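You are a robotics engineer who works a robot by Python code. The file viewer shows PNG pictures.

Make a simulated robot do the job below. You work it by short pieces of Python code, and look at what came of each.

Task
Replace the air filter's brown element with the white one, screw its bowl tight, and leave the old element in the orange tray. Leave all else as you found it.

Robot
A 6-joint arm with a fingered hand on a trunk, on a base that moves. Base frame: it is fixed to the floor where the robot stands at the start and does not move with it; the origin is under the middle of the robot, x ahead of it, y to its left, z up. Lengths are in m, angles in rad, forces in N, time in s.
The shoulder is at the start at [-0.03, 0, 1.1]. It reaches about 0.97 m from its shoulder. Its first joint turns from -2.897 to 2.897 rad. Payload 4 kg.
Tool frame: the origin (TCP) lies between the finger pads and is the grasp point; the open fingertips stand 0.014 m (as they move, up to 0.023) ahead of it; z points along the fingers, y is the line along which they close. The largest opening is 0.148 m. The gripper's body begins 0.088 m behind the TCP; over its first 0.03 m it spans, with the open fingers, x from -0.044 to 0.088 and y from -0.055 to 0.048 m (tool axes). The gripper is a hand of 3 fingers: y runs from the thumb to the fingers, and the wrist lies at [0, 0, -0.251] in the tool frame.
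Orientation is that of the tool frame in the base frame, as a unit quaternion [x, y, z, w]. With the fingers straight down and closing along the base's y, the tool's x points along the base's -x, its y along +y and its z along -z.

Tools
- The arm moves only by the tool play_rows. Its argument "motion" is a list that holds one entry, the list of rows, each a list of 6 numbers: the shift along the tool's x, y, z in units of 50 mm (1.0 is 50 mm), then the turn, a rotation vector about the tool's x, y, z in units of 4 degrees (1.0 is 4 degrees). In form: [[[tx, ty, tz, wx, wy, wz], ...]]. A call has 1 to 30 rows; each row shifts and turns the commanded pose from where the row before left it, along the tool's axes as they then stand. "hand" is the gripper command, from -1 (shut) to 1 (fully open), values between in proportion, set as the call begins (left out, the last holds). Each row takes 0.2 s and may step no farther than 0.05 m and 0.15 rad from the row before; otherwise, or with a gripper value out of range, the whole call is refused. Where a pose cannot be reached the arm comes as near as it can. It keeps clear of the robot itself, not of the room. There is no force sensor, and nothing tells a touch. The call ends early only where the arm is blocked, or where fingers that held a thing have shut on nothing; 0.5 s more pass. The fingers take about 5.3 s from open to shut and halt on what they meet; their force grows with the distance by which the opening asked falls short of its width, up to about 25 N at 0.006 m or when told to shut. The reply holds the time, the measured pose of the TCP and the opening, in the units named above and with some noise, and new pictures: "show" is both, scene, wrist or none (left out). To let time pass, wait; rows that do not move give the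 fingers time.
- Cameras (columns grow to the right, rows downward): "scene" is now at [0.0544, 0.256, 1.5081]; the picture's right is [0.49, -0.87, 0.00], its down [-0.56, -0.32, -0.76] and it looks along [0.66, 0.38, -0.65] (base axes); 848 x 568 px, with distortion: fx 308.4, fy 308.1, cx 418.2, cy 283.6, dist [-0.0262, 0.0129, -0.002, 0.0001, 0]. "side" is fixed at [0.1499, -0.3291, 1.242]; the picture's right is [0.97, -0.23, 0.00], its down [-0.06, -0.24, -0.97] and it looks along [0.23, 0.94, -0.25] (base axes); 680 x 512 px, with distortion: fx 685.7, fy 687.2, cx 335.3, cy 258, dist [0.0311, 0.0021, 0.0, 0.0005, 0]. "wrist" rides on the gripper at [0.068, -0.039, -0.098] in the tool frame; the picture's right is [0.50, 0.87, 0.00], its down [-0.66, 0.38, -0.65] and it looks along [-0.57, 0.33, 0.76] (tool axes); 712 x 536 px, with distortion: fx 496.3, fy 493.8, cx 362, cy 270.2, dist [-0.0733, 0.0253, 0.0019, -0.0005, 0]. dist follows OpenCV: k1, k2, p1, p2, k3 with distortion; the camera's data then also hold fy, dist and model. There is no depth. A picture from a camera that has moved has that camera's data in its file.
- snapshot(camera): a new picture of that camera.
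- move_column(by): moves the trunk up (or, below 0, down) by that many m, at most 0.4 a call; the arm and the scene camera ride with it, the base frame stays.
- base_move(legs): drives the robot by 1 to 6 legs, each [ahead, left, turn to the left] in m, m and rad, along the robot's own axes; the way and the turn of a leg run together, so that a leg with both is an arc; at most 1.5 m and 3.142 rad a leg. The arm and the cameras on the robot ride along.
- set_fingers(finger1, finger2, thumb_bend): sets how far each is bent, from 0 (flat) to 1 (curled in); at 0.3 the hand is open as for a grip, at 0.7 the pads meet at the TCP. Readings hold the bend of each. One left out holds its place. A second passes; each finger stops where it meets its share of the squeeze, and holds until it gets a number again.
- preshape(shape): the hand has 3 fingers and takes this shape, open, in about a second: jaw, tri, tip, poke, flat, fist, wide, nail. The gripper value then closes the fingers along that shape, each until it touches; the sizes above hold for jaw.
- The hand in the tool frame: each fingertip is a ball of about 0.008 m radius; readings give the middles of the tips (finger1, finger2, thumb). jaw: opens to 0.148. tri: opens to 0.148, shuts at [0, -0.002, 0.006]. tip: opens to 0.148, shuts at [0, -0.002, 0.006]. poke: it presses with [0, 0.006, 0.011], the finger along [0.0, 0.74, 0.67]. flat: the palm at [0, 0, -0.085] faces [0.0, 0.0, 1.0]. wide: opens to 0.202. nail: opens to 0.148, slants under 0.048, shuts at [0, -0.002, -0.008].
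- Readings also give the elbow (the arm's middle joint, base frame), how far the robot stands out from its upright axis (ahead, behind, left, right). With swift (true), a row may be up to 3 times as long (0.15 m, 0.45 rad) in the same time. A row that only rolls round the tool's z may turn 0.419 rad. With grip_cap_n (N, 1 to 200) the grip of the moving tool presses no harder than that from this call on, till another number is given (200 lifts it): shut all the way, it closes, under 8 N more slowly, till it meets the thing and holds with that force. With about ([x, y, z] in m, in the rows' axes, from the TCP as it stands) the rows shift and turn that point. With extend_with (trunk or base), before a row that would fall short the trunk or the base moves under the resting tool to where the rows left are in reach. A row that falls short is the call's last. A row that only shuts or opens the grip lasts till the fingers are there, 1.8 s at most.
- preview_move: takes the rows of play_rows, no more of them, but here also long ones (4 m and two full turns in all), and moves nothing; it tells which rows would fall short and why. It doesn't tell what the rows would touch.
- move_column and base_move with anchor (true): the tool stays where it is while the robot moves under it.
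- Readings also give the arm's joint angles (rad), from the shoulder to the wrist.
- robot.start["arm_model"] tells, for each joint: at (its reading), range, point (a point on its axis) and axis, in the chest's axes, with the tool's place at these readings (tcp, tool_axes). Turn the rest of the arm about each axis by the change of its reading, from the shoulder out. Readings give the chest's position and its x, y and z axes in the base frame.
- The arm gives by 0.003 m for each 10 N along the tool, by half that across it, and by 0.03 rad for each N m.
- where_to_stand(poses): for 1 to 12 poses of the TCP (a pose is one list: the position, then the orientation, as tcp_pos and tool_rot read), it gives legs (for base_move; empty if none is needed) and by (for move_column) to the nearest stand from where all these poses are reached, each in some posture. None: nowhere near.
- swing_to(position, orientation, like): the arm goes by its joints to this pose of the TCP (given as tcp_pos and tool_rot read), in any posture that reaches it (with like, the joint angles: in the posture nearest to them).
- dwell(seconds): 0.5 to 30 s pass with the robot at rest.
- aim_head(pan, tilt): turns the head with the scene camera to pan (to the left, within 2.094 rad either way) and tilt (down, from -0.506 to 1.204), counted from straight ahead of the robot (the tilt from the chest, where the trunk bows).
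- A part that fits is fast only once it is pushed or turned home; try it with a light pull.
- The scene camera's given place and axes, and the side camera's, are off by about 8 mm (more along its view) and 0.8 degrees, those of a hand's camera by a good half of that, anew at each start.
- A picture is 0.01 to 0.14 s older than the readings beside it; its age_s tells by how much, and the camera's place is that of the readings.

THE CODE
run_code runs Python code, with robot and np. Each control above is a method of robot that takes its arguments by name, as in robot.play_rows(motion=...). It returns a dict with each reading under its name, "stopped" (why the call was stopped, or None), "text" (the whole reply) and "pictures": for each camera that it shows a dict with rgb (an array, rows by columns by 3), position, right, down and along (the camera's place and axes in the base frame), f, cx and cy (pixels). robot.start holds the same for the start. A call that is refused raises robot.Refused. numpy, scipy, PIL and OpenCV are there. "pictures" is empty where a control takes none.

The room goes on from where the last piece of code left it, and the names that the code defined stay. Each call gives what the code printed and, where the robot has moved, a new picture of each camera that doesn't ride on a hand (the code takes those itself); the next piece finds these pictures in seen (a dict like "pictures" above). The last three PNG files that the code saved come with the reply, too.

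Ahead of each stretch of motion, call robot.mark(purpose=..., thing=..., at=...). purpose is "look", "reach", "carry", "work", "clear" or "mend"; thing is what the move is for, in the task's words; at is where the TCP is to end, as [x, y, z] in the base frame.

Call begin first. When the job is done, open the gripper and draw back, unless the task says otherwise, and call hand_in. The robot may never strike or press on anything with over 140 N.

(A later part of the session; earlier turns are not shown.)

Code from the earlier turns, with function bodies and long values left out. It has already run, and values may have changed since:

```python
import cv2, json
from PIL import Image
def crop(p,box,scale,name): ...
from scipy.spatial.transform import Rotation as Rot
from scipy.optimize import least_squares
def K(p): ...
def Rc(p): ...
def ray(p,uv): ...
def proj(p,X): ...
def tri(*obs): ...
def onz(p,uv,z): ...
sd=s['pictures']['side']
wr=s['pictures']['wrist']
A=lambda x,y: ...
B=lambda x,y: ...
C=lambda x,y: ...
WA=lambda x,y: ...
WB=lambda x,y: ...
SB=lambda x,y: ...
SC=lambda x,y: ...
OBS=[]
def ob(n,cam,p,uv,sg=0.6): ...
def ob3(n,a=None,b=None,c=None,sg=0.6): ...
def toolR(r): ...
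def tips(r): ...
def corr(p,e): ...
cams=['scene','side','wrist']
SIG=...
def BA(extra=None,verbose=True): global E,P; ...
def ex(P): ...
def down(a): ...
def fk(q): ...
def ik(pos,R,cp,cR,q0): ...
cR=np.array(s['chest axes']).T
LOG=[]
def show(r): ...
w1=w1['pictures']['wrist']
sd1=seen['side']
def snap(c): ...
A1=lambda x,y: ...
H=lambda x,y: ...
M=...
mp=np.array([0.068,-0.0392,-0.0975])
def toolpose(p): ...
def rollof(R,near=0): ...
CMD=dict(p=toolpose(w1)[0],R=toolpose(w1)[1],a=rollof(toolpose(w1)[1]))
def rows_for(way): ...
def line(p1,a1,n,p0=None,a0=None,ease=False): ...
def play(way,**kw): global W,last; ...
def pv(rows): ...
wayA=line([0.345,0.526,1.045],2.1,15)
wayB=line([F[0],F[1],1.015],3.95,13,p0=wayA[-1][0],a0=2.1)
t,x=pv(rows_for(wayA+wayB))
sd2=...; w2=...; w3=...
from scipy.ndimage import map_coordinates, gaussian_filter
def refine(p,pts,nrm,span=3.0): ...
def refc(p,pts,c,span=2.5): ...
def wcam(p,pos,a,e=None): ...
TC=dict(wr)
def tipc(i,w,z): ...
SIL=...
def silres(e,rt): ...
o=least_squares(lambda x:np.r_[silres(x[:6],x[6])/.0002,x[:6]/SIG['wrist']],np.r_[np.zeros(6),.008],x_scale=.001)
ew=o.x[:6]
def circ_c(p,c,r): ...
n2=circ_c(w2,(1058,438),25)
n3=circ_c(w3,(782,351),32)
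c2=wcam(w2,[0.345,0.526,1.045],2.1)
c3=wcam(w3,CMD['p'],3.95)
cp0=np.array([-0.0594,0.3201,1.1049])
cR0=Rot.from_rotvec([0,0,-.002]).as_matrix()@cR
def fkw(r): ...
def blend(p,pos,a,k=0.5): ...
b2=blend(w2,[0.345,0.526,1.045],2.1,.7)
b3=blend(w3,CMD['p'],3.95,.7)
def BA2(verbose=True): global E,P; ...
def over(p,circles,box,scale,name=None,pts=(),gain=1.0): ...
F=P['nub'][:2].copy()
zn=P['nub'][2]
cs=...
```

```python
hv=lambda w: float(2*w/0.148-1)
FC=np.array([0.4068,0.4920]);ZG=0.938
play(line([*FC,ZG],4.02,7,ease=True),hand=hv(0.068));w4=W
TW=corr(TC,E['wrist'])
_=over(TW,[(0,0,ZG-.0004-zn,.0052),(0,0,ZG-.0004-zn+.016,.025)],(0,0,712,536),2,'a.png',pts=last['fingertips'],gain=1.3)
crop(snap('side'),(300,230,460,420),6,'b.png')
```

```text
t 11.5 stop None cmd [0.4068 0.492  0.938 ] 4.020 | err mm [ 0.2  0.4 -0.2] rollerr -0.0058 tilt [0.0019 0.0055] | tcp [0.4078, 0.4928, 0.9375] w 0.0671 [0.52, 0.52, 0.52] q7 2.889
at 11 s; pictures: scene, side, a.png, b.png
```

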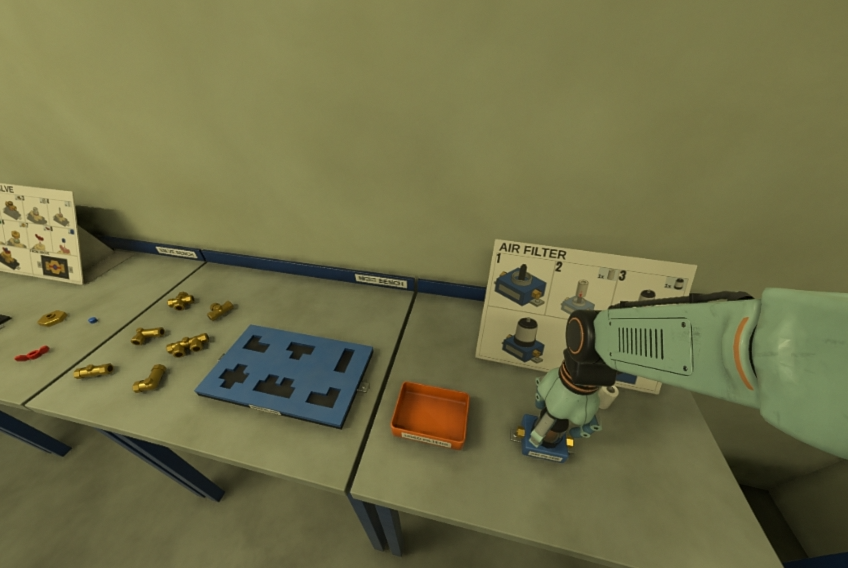

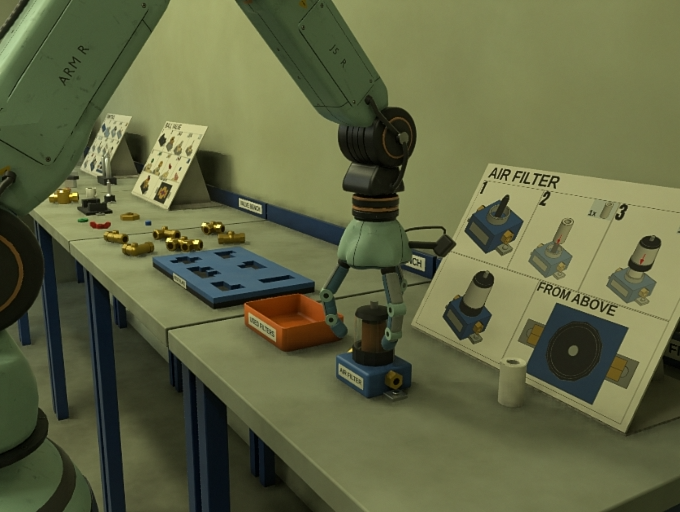

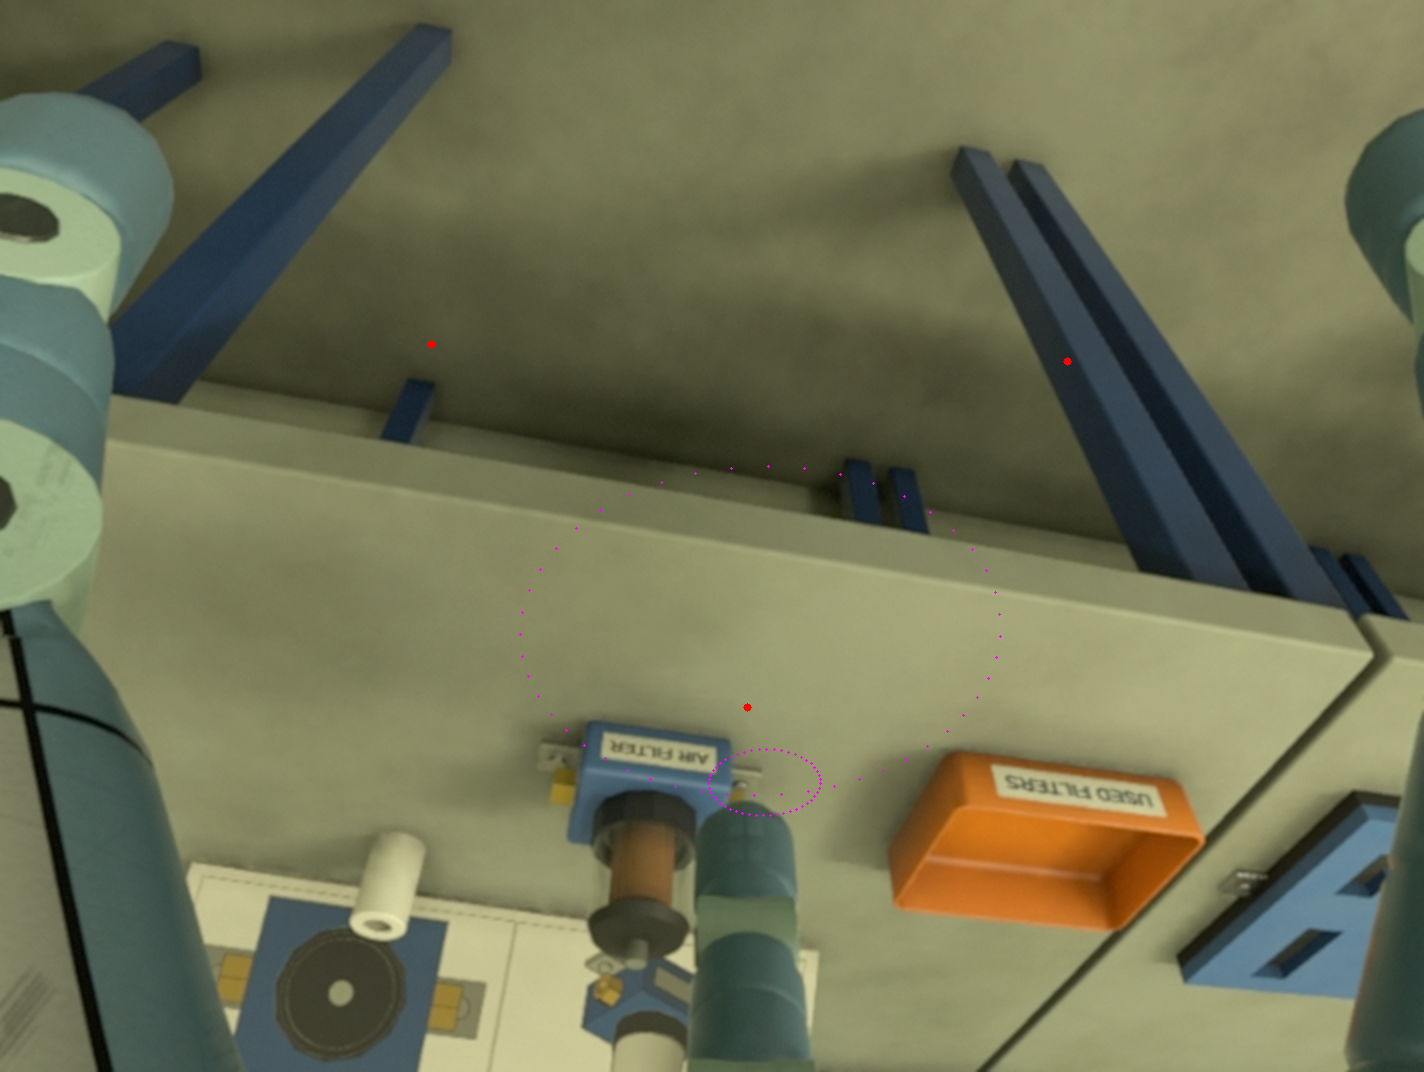

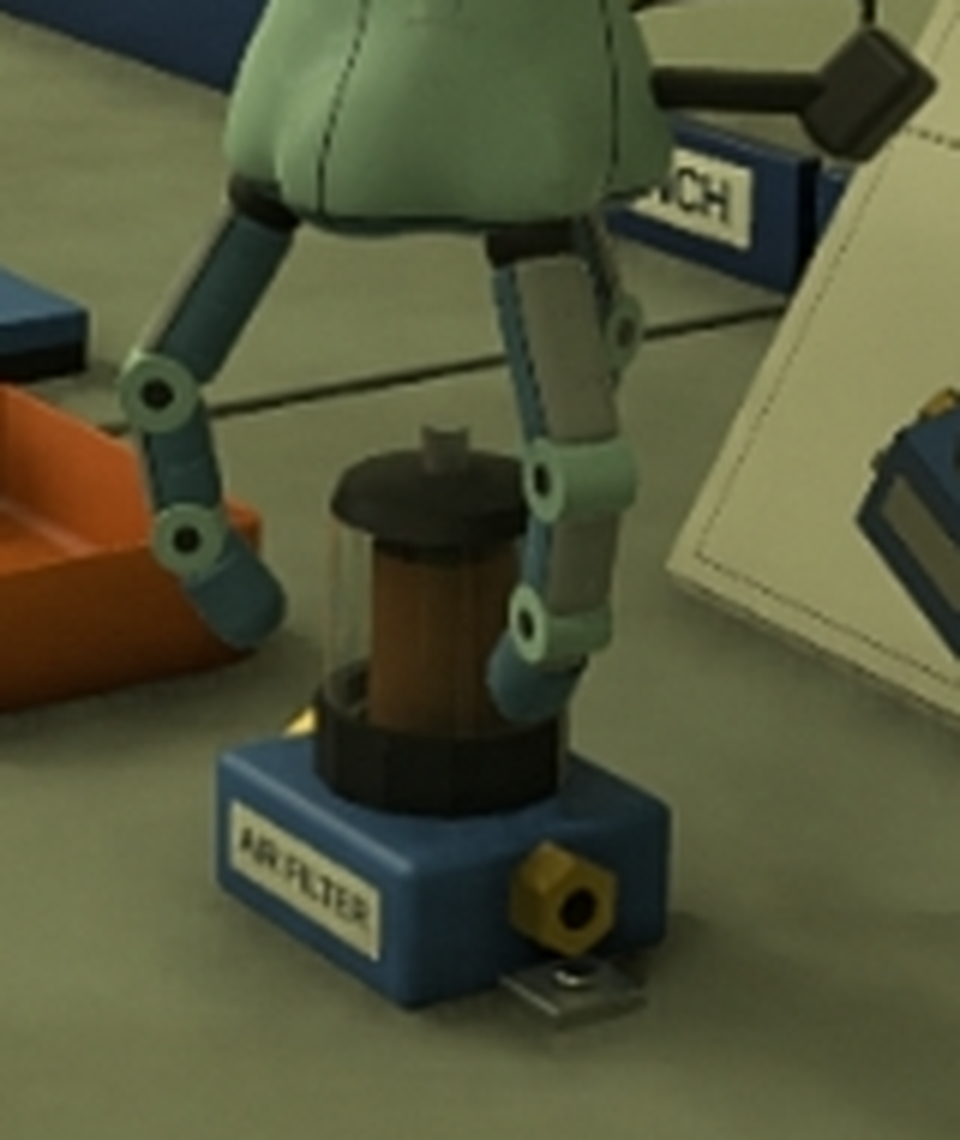

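```python
def tw(p):
    q=corr(TC,E['wrist']);q['rgb']=p['rgb'];return q
_=over(tw(w4),[(0,0,ZG-.0004-zn,.0052),(0,0,ZG-.0004-zn+.016,.025)],(0,0,712,536),2,'a.png',pts=last['fingertips'],gain=1.3)
REF=np.mean([x['rgb'].astype(float) for x in (sd,sd1,sd2)],0)
print(fkw(last)[0],fkw(last)[1].as_matrix()[:2,2],last['fingertips'])
```

```text
[0.4073 0.4924 0.9382] [-0.0001  0.0039] [[0.0349, 0.0208, 0.0058], [-0.0361, 0.0207, 0.0058], [0.0001, -0.0428, 0.0061]]
at 11 s; pictures: a.png
```

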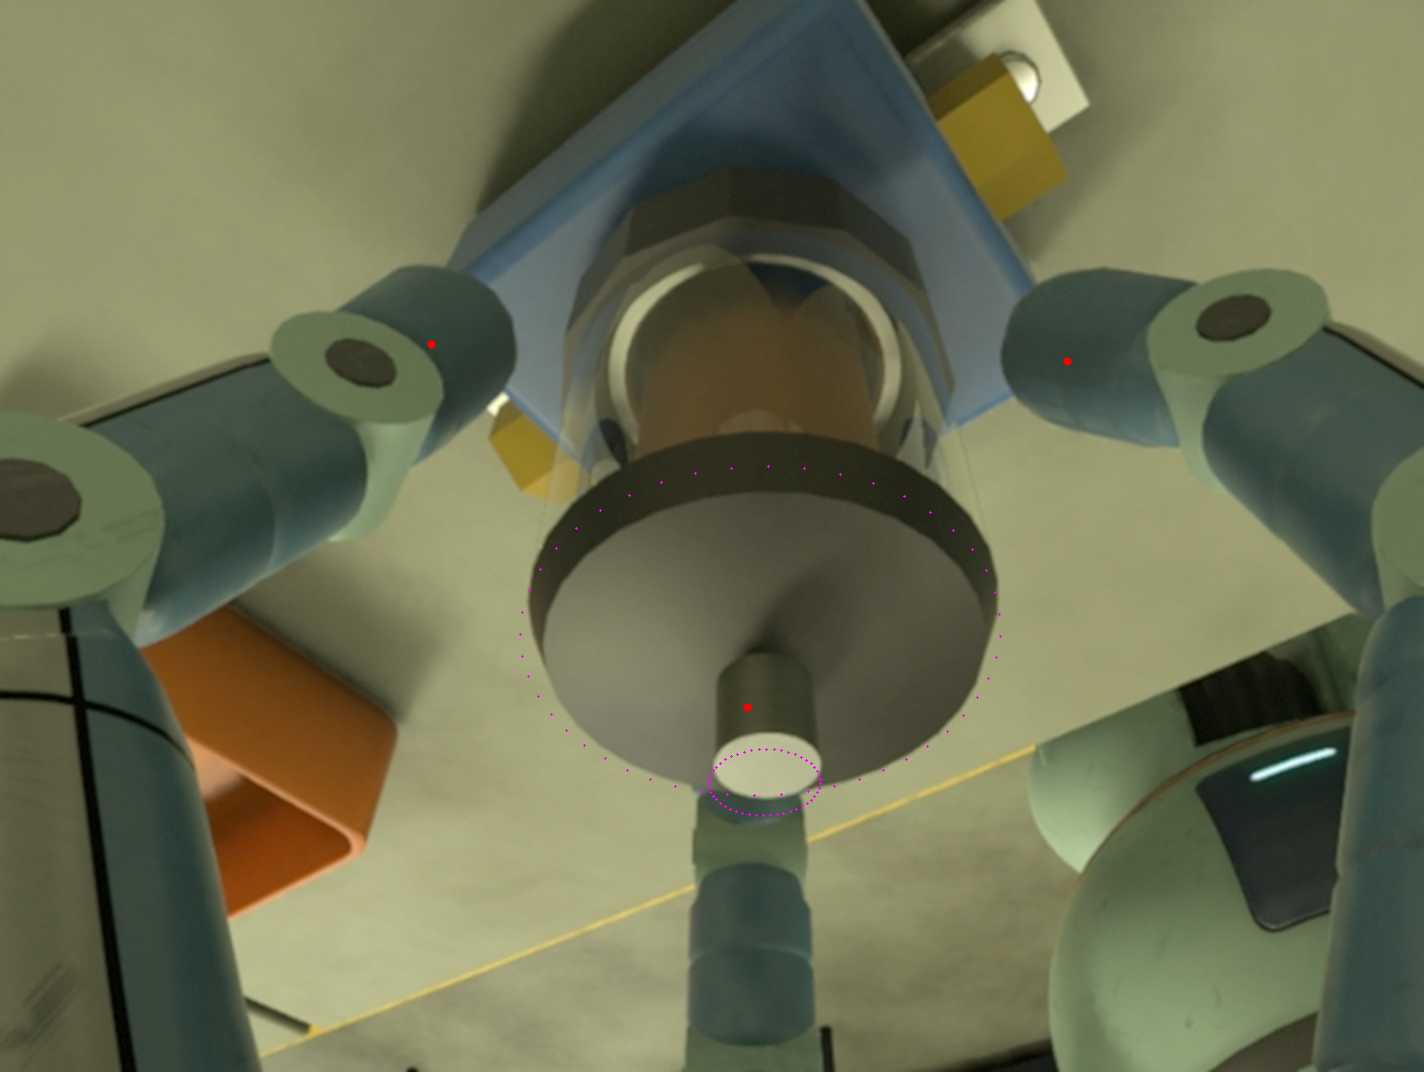

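```python
def ell_c(p,c,rx,ry,span=2.5):
    an=np.linspace(0,2*np.pi,32,endpoint=False);pts=refc(p,[(c[0]+rx*np.cos(t),c[1]+ry*np.sin(t)) for t in an],c,span)
    return cv2.fitEllipse(pts.astype(np.float32))
n4=ell_c(w4,(767,765),53,33);print(n4)
b4=blend(w4,CMD['p'],4.02,.7)
print(tri(*[(corr(b,E['wrist']),n[0]) for b,n in((b2,n2),(b3,n3),(b4,n4))]))
print(tri(*[(corr(b,E['wrist']),n[0]) for b,n in((b3,n3),(b4,n4))]))
ob('nub','wrist',b4,n4[0],3)
ob('bc','wrist',b4,H(309,1034),1.2)
BA2()
```

```text
((383.1571960449219, 382.22930908203125), (32.58088684082031, 53.417137145996094), 88.26360321044922)
(array([0.408 , 0.4915, 0.9751]), [0.0002, 0.0005, 0.0004])
(array([0.4066, 0.4919, 0.9734]), [0.0001, 0.0001])
scene [ 0.0033  0.0005 -0.0092  0.0007 -0.0161 -0.0003] [0.0027 0.0034 0.0018 0.0045 0.0034 0.0026]
side [ 0.0032 -0.0036 -0.0015  0.0073  0.0053  0.0025] [0.0031 0.0031 0.0029 0.0031 0.0032 0.0029]
wrist [-0.0042 -0.0021  0.0044  0.0033  0.0029 -0.0032] [0.0003 0.0003 0.0006 0.0016 0.0014 0.0014]
bc [0.1411 0.7777 0.8572] [0.0008 0.0009 0.0012]
l1 [0.364  0.512  0.8843] [0.001  0.0013 0.0011]
l3 [0.3822 0.454  0.8686] [0.0012 0.0017 0.0014]
nub [0.4078 0.4918 0.9749] [0.0004 0.0004 0.0006]
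sBL [0.5347 0.6932 0.863 ] [0.0015 0.0014 0.0014]
sBR [0.6457 0.2868 0.8631] [0.0017 0.0013 0.0014]
t1 [0.267  0.7667 0.8975] [0.0015 0.0017 0.0019]
t2 [0.3106 0.6291 0.8973] [0.0014 0.0012 0.0015]
t3 [0.4088 0.6609 0.8984] [0.0017 0.0014 0.0017]
t4 [0.3647 0.7988 0.8969] [0.0019 0.0019 0.002 ]
white [0.5601 0.3969 0.9134] [0.001  0.001  0.0012]
big [('bc', 'wrist', array([1.3, 1.7])), ('bc', 'wrist', array([ 2.5, -1. ]))] cost 29.324410367431184
at 11 s; pictures: none, as the robot has not moved
```

```python
def hold(n=1): return [(CMD['p'].copy(),CMD['a'])]*n
play(hold(1),hand=-1);w5=W;print(last['text']);print(fkw(last)[0])
def look(box=(300,230,460,420),sc_=6):
    crop(W,(0,0,712,536),2,'a.png');global SD;SD=snap('side');over(SD,[],box,sc_,'b.png',gain=1.4)
look()
```

```text
t 13.2 stop None cmd [0.4068 0.492  0.938 ] 4.020 | err mm [ 0.4  0.4 -0.5] rollerr -0.0047 tilt [0.0023 0.0057] | tcp [0.4079, 0.4928, 0.9371] w 0.0476 [0.58, 0.59, 0.57] q7 2.889
time_s: 13.2
tcp_pos: [0.4079, 0.4928, 0.9371]
tool_rot: [0.906, -0.423, -0.001, -0.001]
grip_width: 0.0476
shape: jaw
bend: [0.58, 0.59, 0.57]
fingertips: [[0.0259, 0.0159, 0.0051], [-0.0261, 0.0147, 0.0051], [-0.0003, -0.029, 0.0049]]
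joint angles: [-0.391, 0.335, 0.0, 1.915, -0.08, 0.75, 2.889]
elbow: [0.1662, 0.3792, 1.416]
joints allow a turn about the tool's z of: [0.0, -5.934]
trunk travel left (down, up): [-0.252, 0.065]
robot x, y, heading: [0.0012, 0.3164, -0.002]
stands out: [0.51, 0.292, 0.381, 0.26]
chest position: [-0.0599, 0.3191, 1.1058]
chest axes: [[0.9882, -0.0016, -0.1529], [0.0016, 1.0, -0.0001], [0.1529, -0.0002, 0.9882]]
head pan, tilt: [0.518, 0.702]
[0.4068 0.4923 0.9377]
at 13 s; pictures: scene, side, a.png, b.png
```

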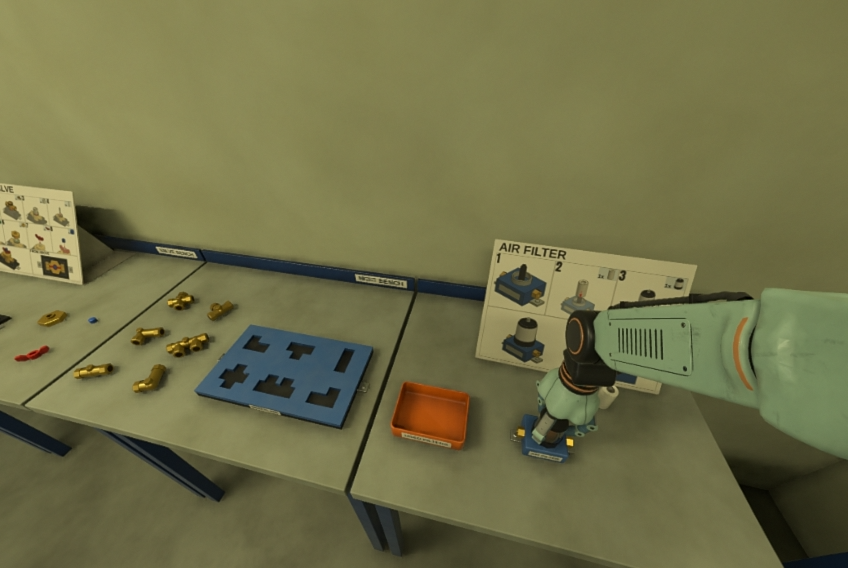

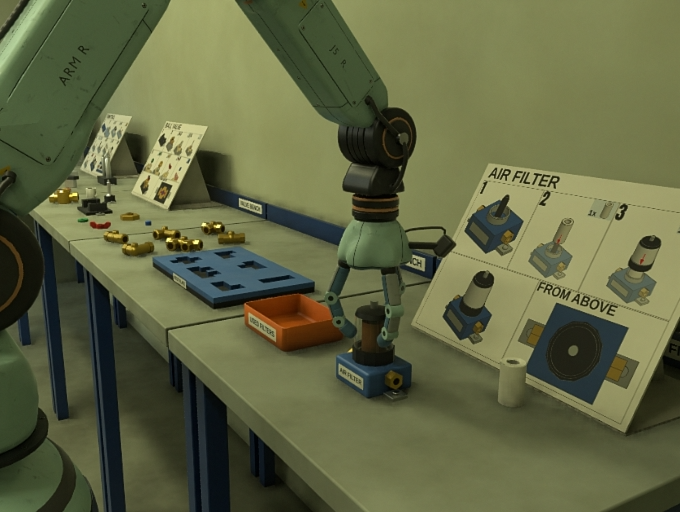

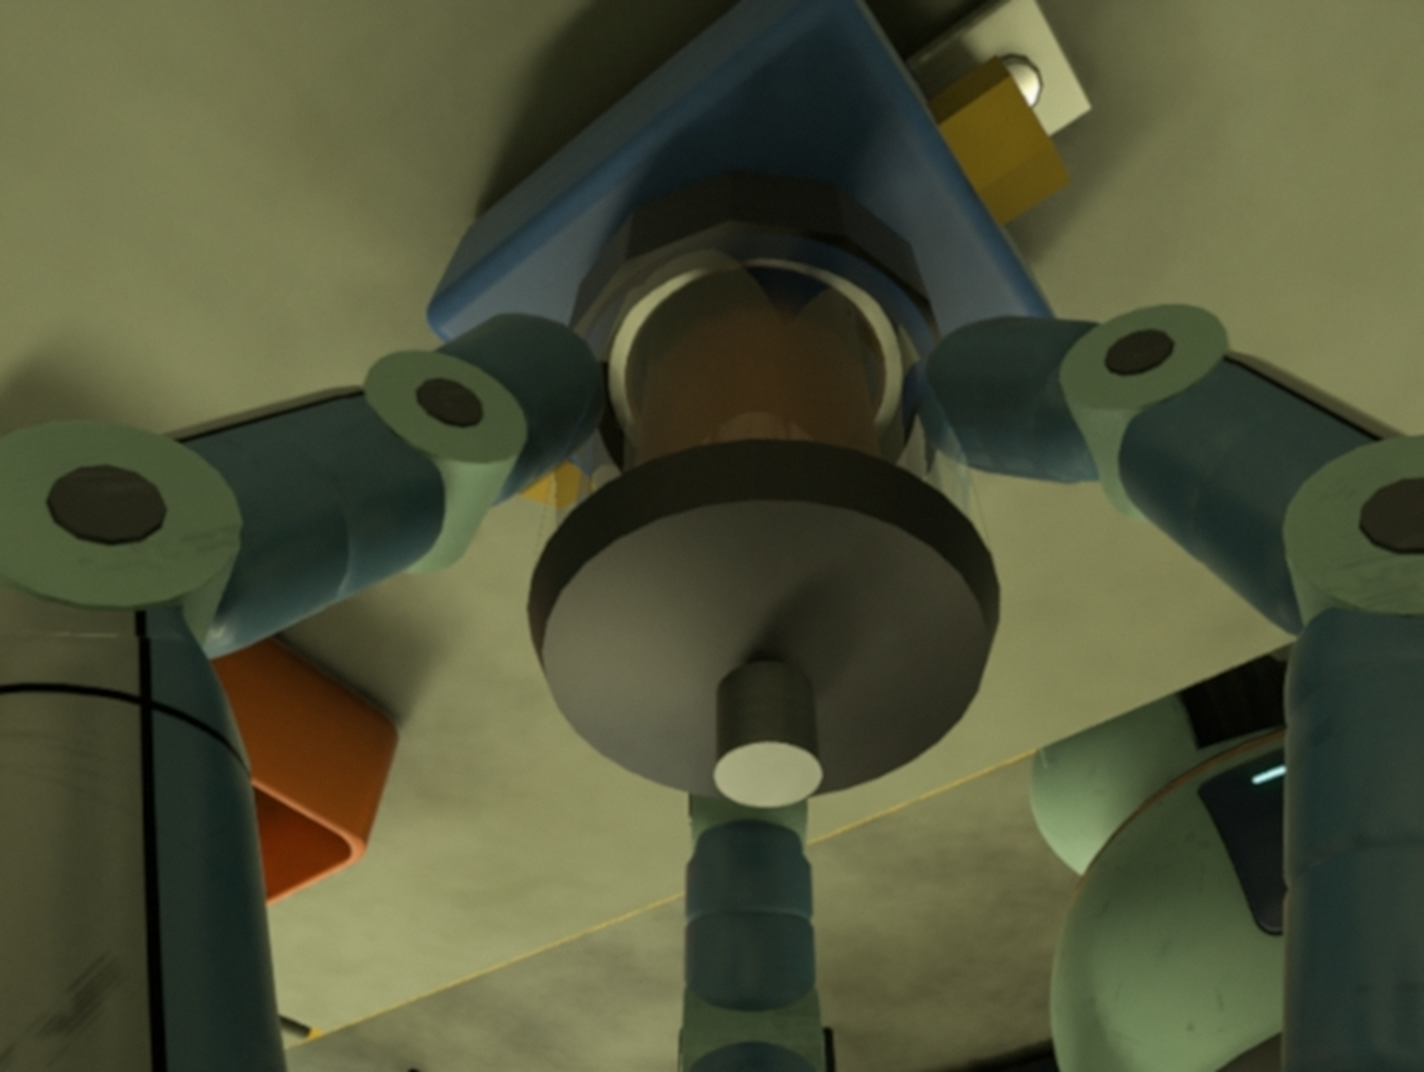

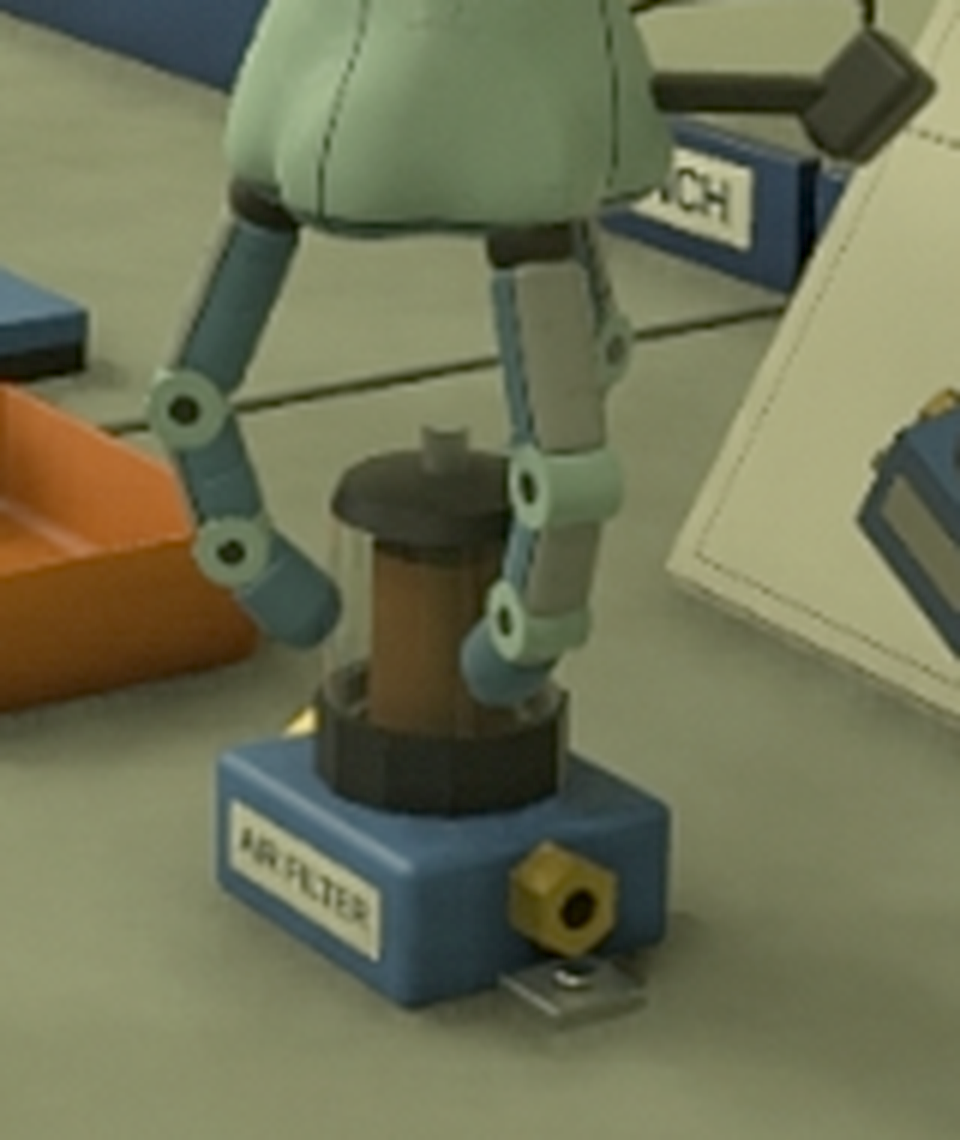

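```python
robot.mark(purpose='work',thing="air filter's bowl (unscrew)",at=[float(FC[0]),float(FC[1]),ZG+0.004])
play(line([*FC,ZG+0.0006],4.02-1.3,10,ease=False));w6=W;print(fkw(last)[0],last['fingertips']);look()
```

```text
t 16.1 stop None cmd [0.4068 0.492  0.9386] 2.720 | err mm [ 0.3 -0.7 -0.4] rollerr -0.0029 tilt [ 0.0012 -0.0028] | tcp [0.4068, 0.4913, 0.9382] w 0.0466 [0.58, 0.59, 0.57] q7 1.602
[0.407  0.4918 0.9387] [[0.0259, 0.0159, 0.0051], [-0.0251, 0.016, 0.0056], [-0.0003, -0.029, 0.0049]]
at 16 s; pictures: scene, side, a.png, b.png
```

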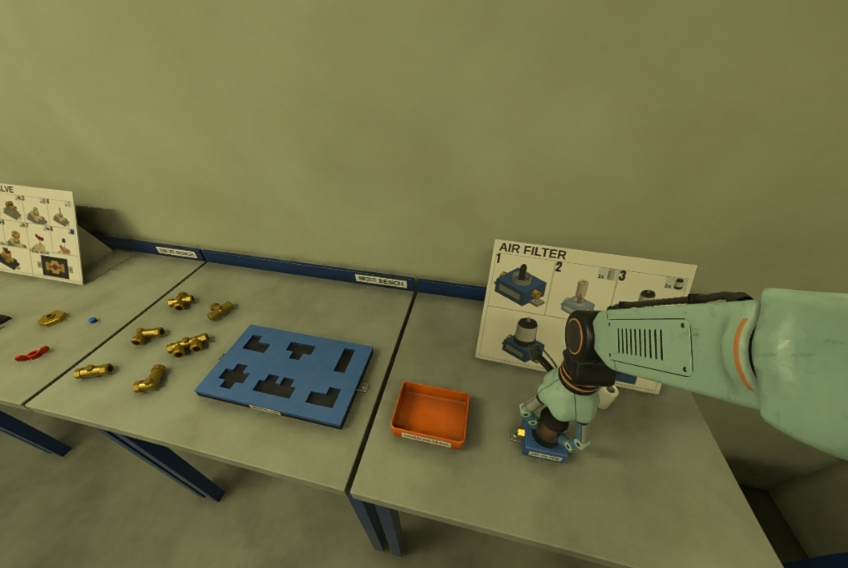

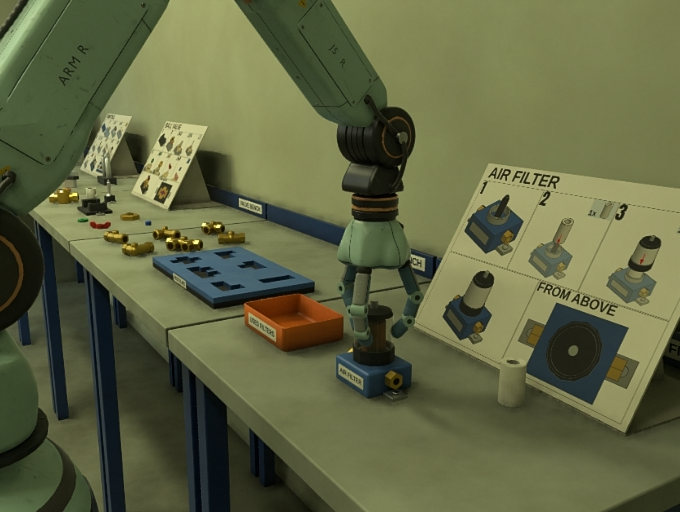

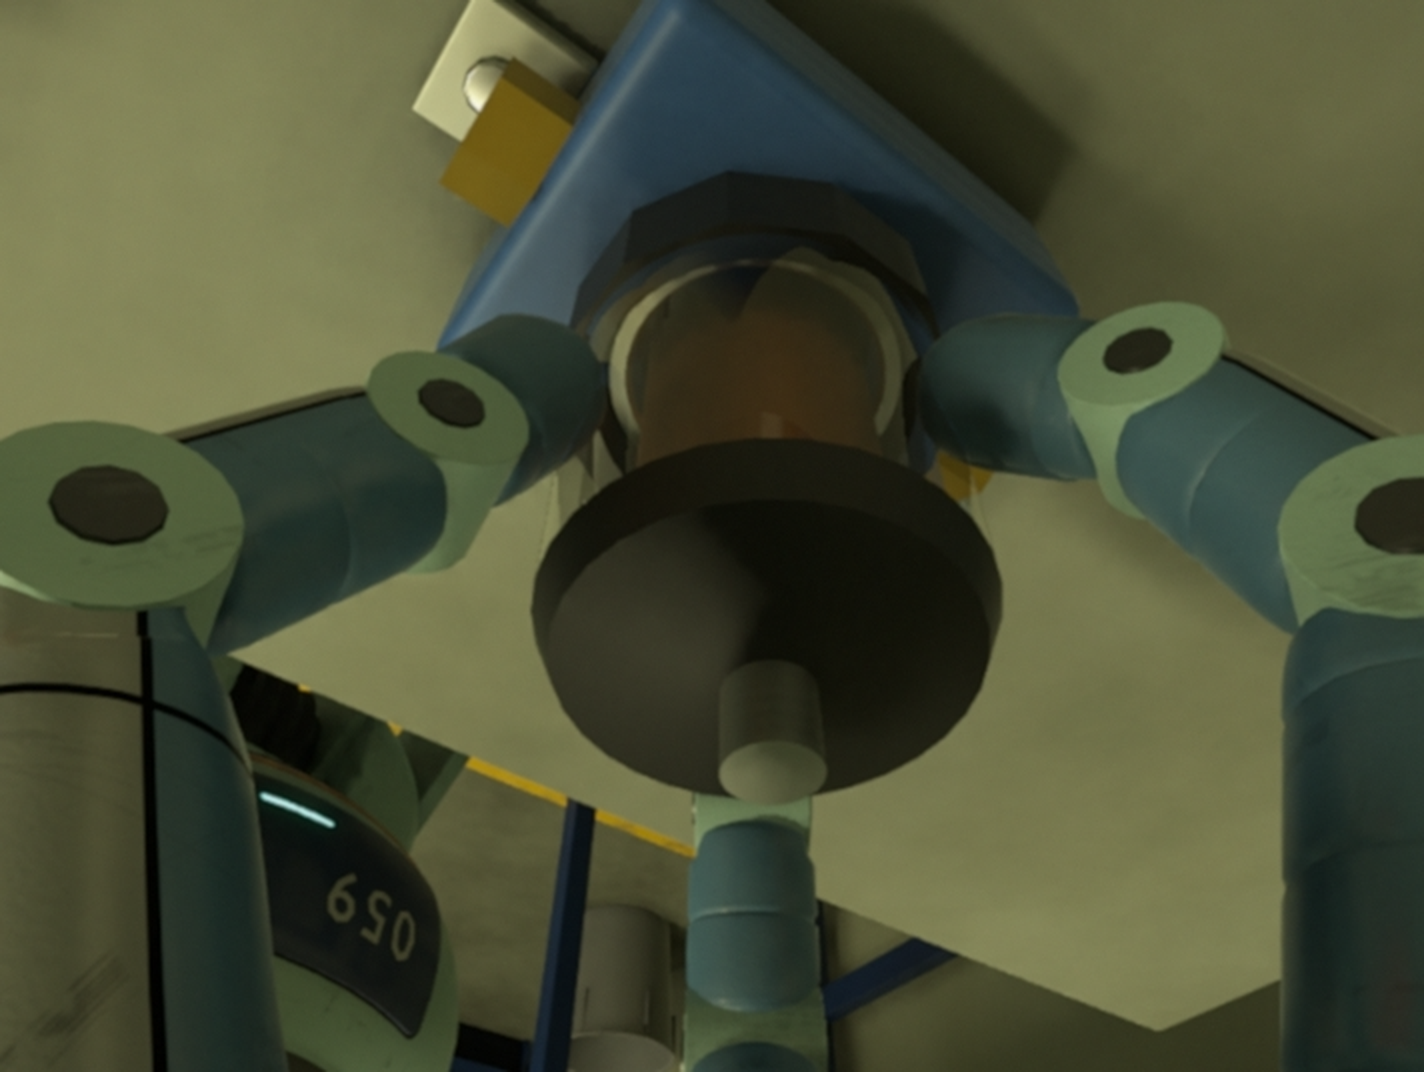

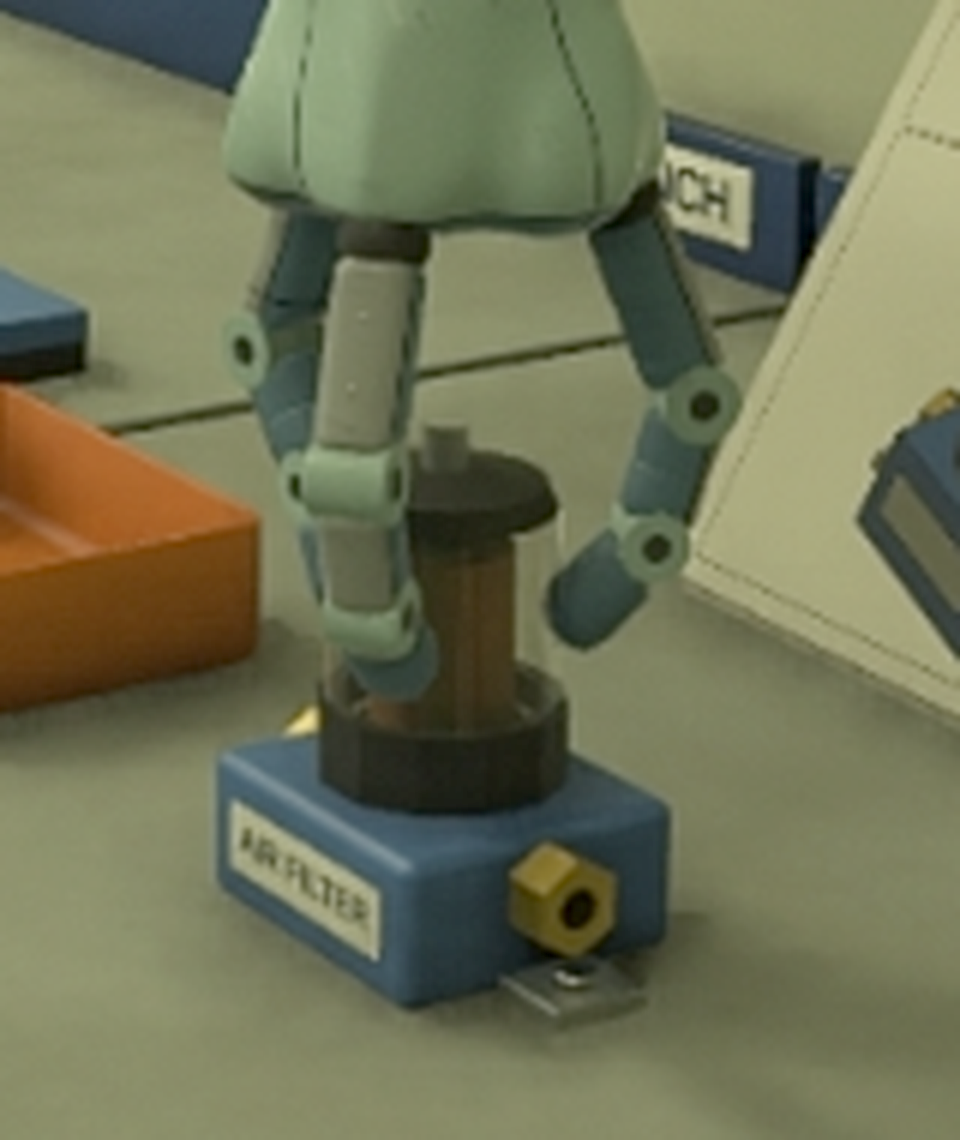

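```python
play(line([*FC,ZG+0.0034],2.72-4.47,30));w7=W;print(fkw(last)[0],last['fingertips']);look()
def avg(c='side',n=4): 
    ps=[snap(c) for _ in range(n)];q=dict(ps[0]);q['rgb']=np.mean([p['rgb'] for p in ps],0).round().astype(np.uint8);return q
def vedge(im,x0,x1,y0,y1):
    pr=np.asarray(im,float)[y0:y1,x0:x1].mean((1,2));g=np.abs(np.diff(pr));k=g.argmax();lo,hi=max(k-2,0),min(k+3,len(g))
    return y0+.5+(np.arange(lo,hi)*g[lo:hi]**2).sum()/(g[lo:hi]**2).sum()
for im in (REF,SD['rgb']): print('collar bottom',vedge(im,368,380,357,369),'cap top',vedge(im,364,369,298,310),vedge(im,380,385,298,310))
print(proj(corr(sd,E['side']),[[*F,.9],[*F,.91]]))
```

```text
t 22.5 stop None cmd [0.4068 0.492  0.9414] -1.750 | err mm [ 1.9  0.6 -0.7] rollerr -0.0018 tilt [-0.004   0.0004] | tcp [0.4082, 0.4931, 0.9395] w 0.0462 [0.58, 0.59, 0.57] q7 -2.878
[0.4076 0.4932 0.941 ] [[0.0263, 0.0161, 0.0063], [-0.0251, 0.016, 0.0056], [-0.0003, -0.029, 0.0049]]
collar bottom 365.8795958700769 cap top 304.6666980165547 305.30950420717113
collar bottom 365.5762574795214 cap top 303.4377115312297 303.93664078164636
[[373.2723 354.2793]
 [373.3594 347.2315]]
at 22 s; pictures: scene, side, a.png, b.png
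```

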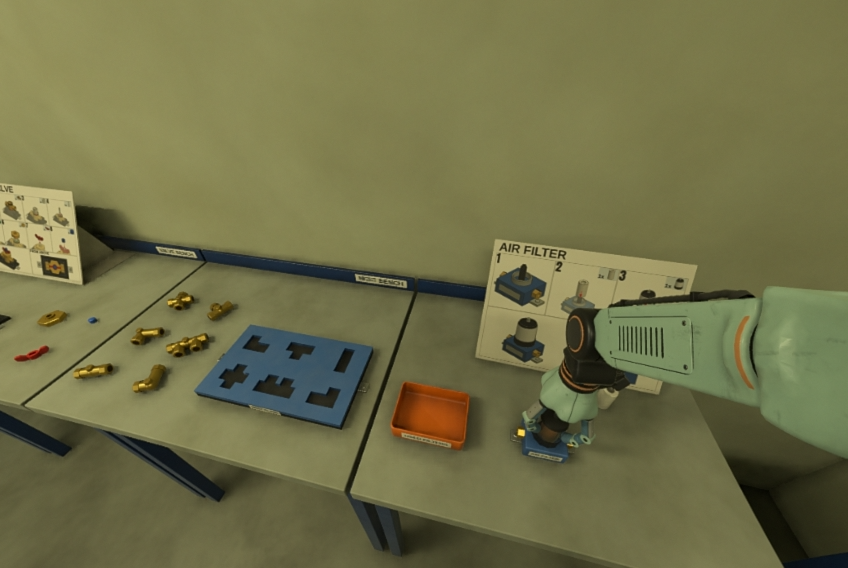

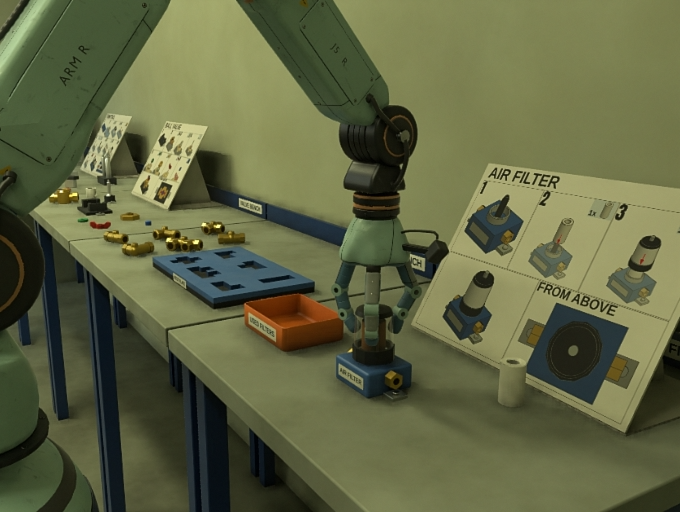

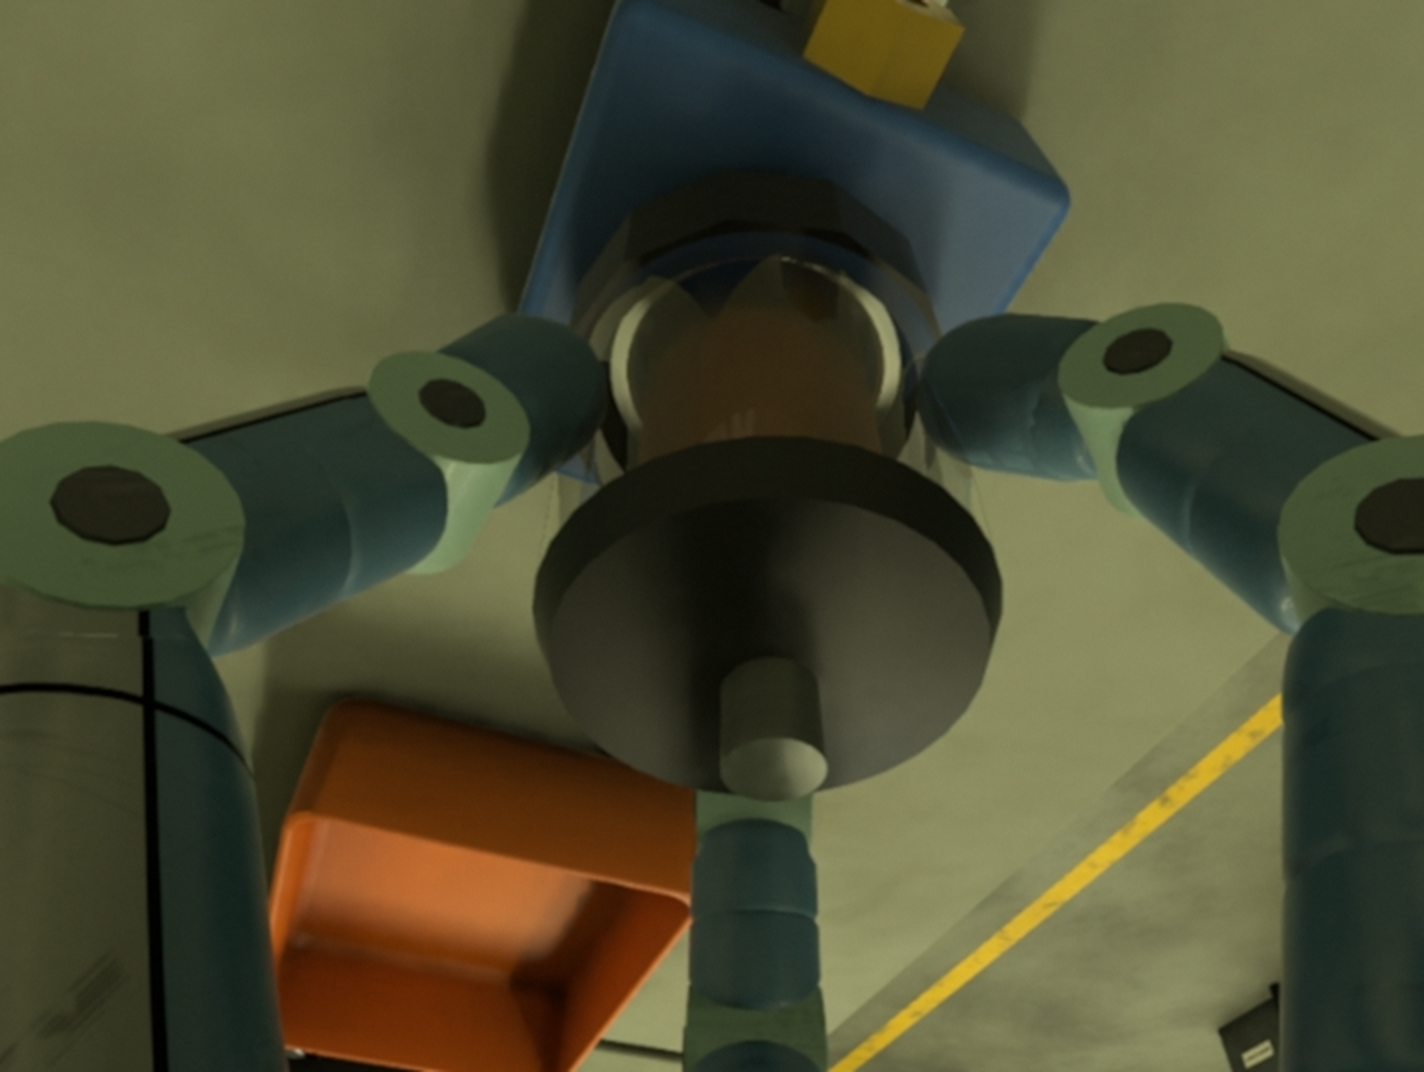

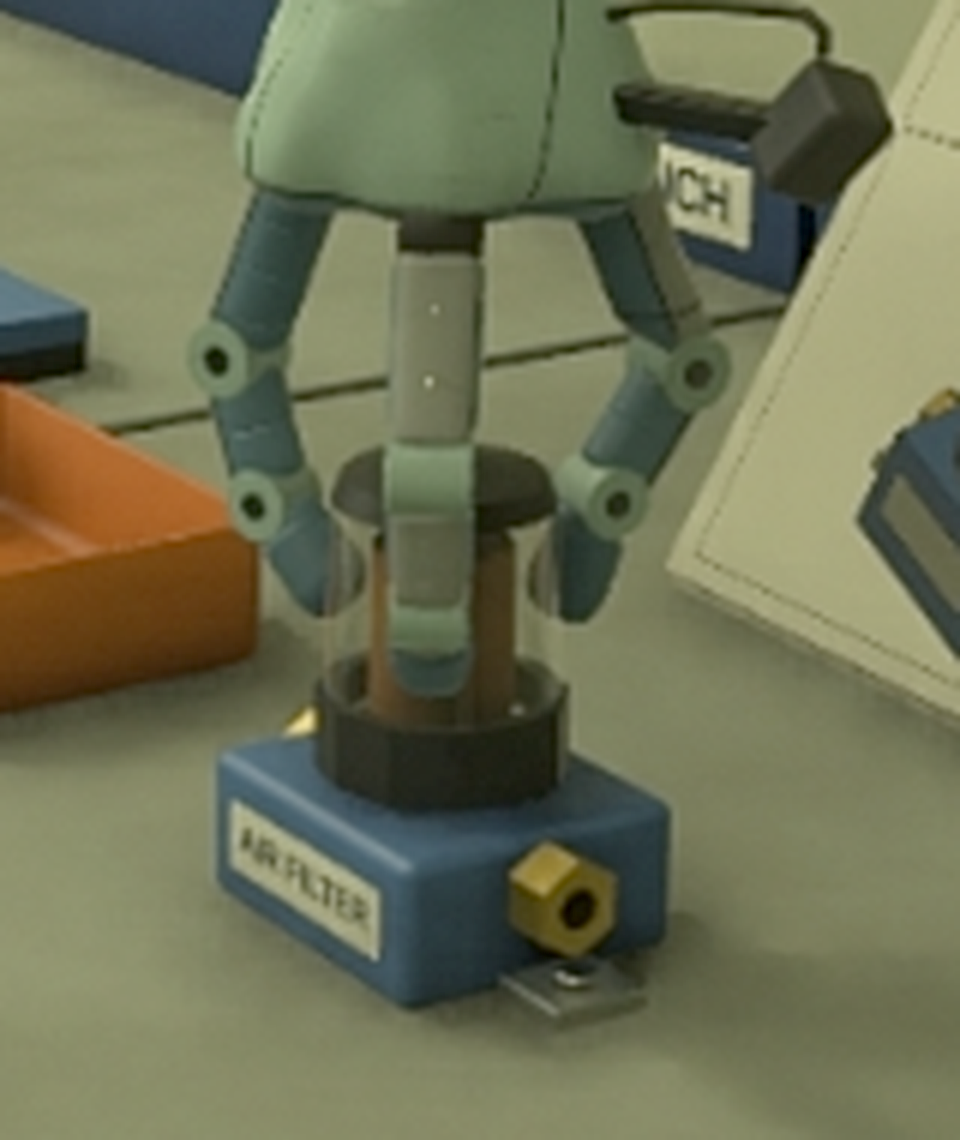

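```python
S7=avg()
def nubpx(p,c=(770,770)):
    e=ell_c(p,c,53,32,span=4);c=((e[0][0]+.5)*2,(e[0][1]+.5)*2);return np.array(ell_c(p,c,53,32)[0])
play(line([*FC,ZG+0.0059],CMD['a'],2));w8=W;print(fkw(last)[0]);look();S8=avg()
for im in (REF,S7['rgb'],S8['rgb']): print('collar top',vedge(im,379,385,346,355),'cap top',vedge(im,380,385,296,310),'wrist ring',vedge(im,368,382,180,197))
print([nubpx(x) for x in (w5,w6,w7,w8)])
def strip(ims,box,sc_,name,gain=1.6):
    Image.fromarray(np.hstack([over({'rgb':np.asarray(i).astype(np.uint8)},[],box,sc_,gain=gain) for i in ims])).save(name)
strip([REF,S7['rgb'],S8['rgb']],(345,290,405,375),8,'c.png')
```

```text
t 22.9 stop None cmd [0.4068 0.492  0.9439] -1.750 | err mm [ 1.9  0.5 -2.8] rollerr -0.0017 tilt [-0.0049  0.0001] | tcp [0.4082, 0.4931, 0.9398] w 0.046 [0.58, 0.59, 0.57] q7 -2.878
[0.4073 0.493  0.9415]
collar top 352.4208446838154 cap top 305.30950420717113 wrist ring 185.7662562524049
collar top 351.0382932166302 cap top 303.9229484454852 wrist ring 195.14046414743726
collar top 350.999109845113 cap top 303.93864122249363 wrist ring 195.3571191069213
[array([383.5031, 386.8486]), array([386.0867, 386.1404]), array([386.142 , 384.4489]), array([386.0778, 383.7724])]
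at 23 s; pictures: scene, side, a.png, b.png, c.png
```

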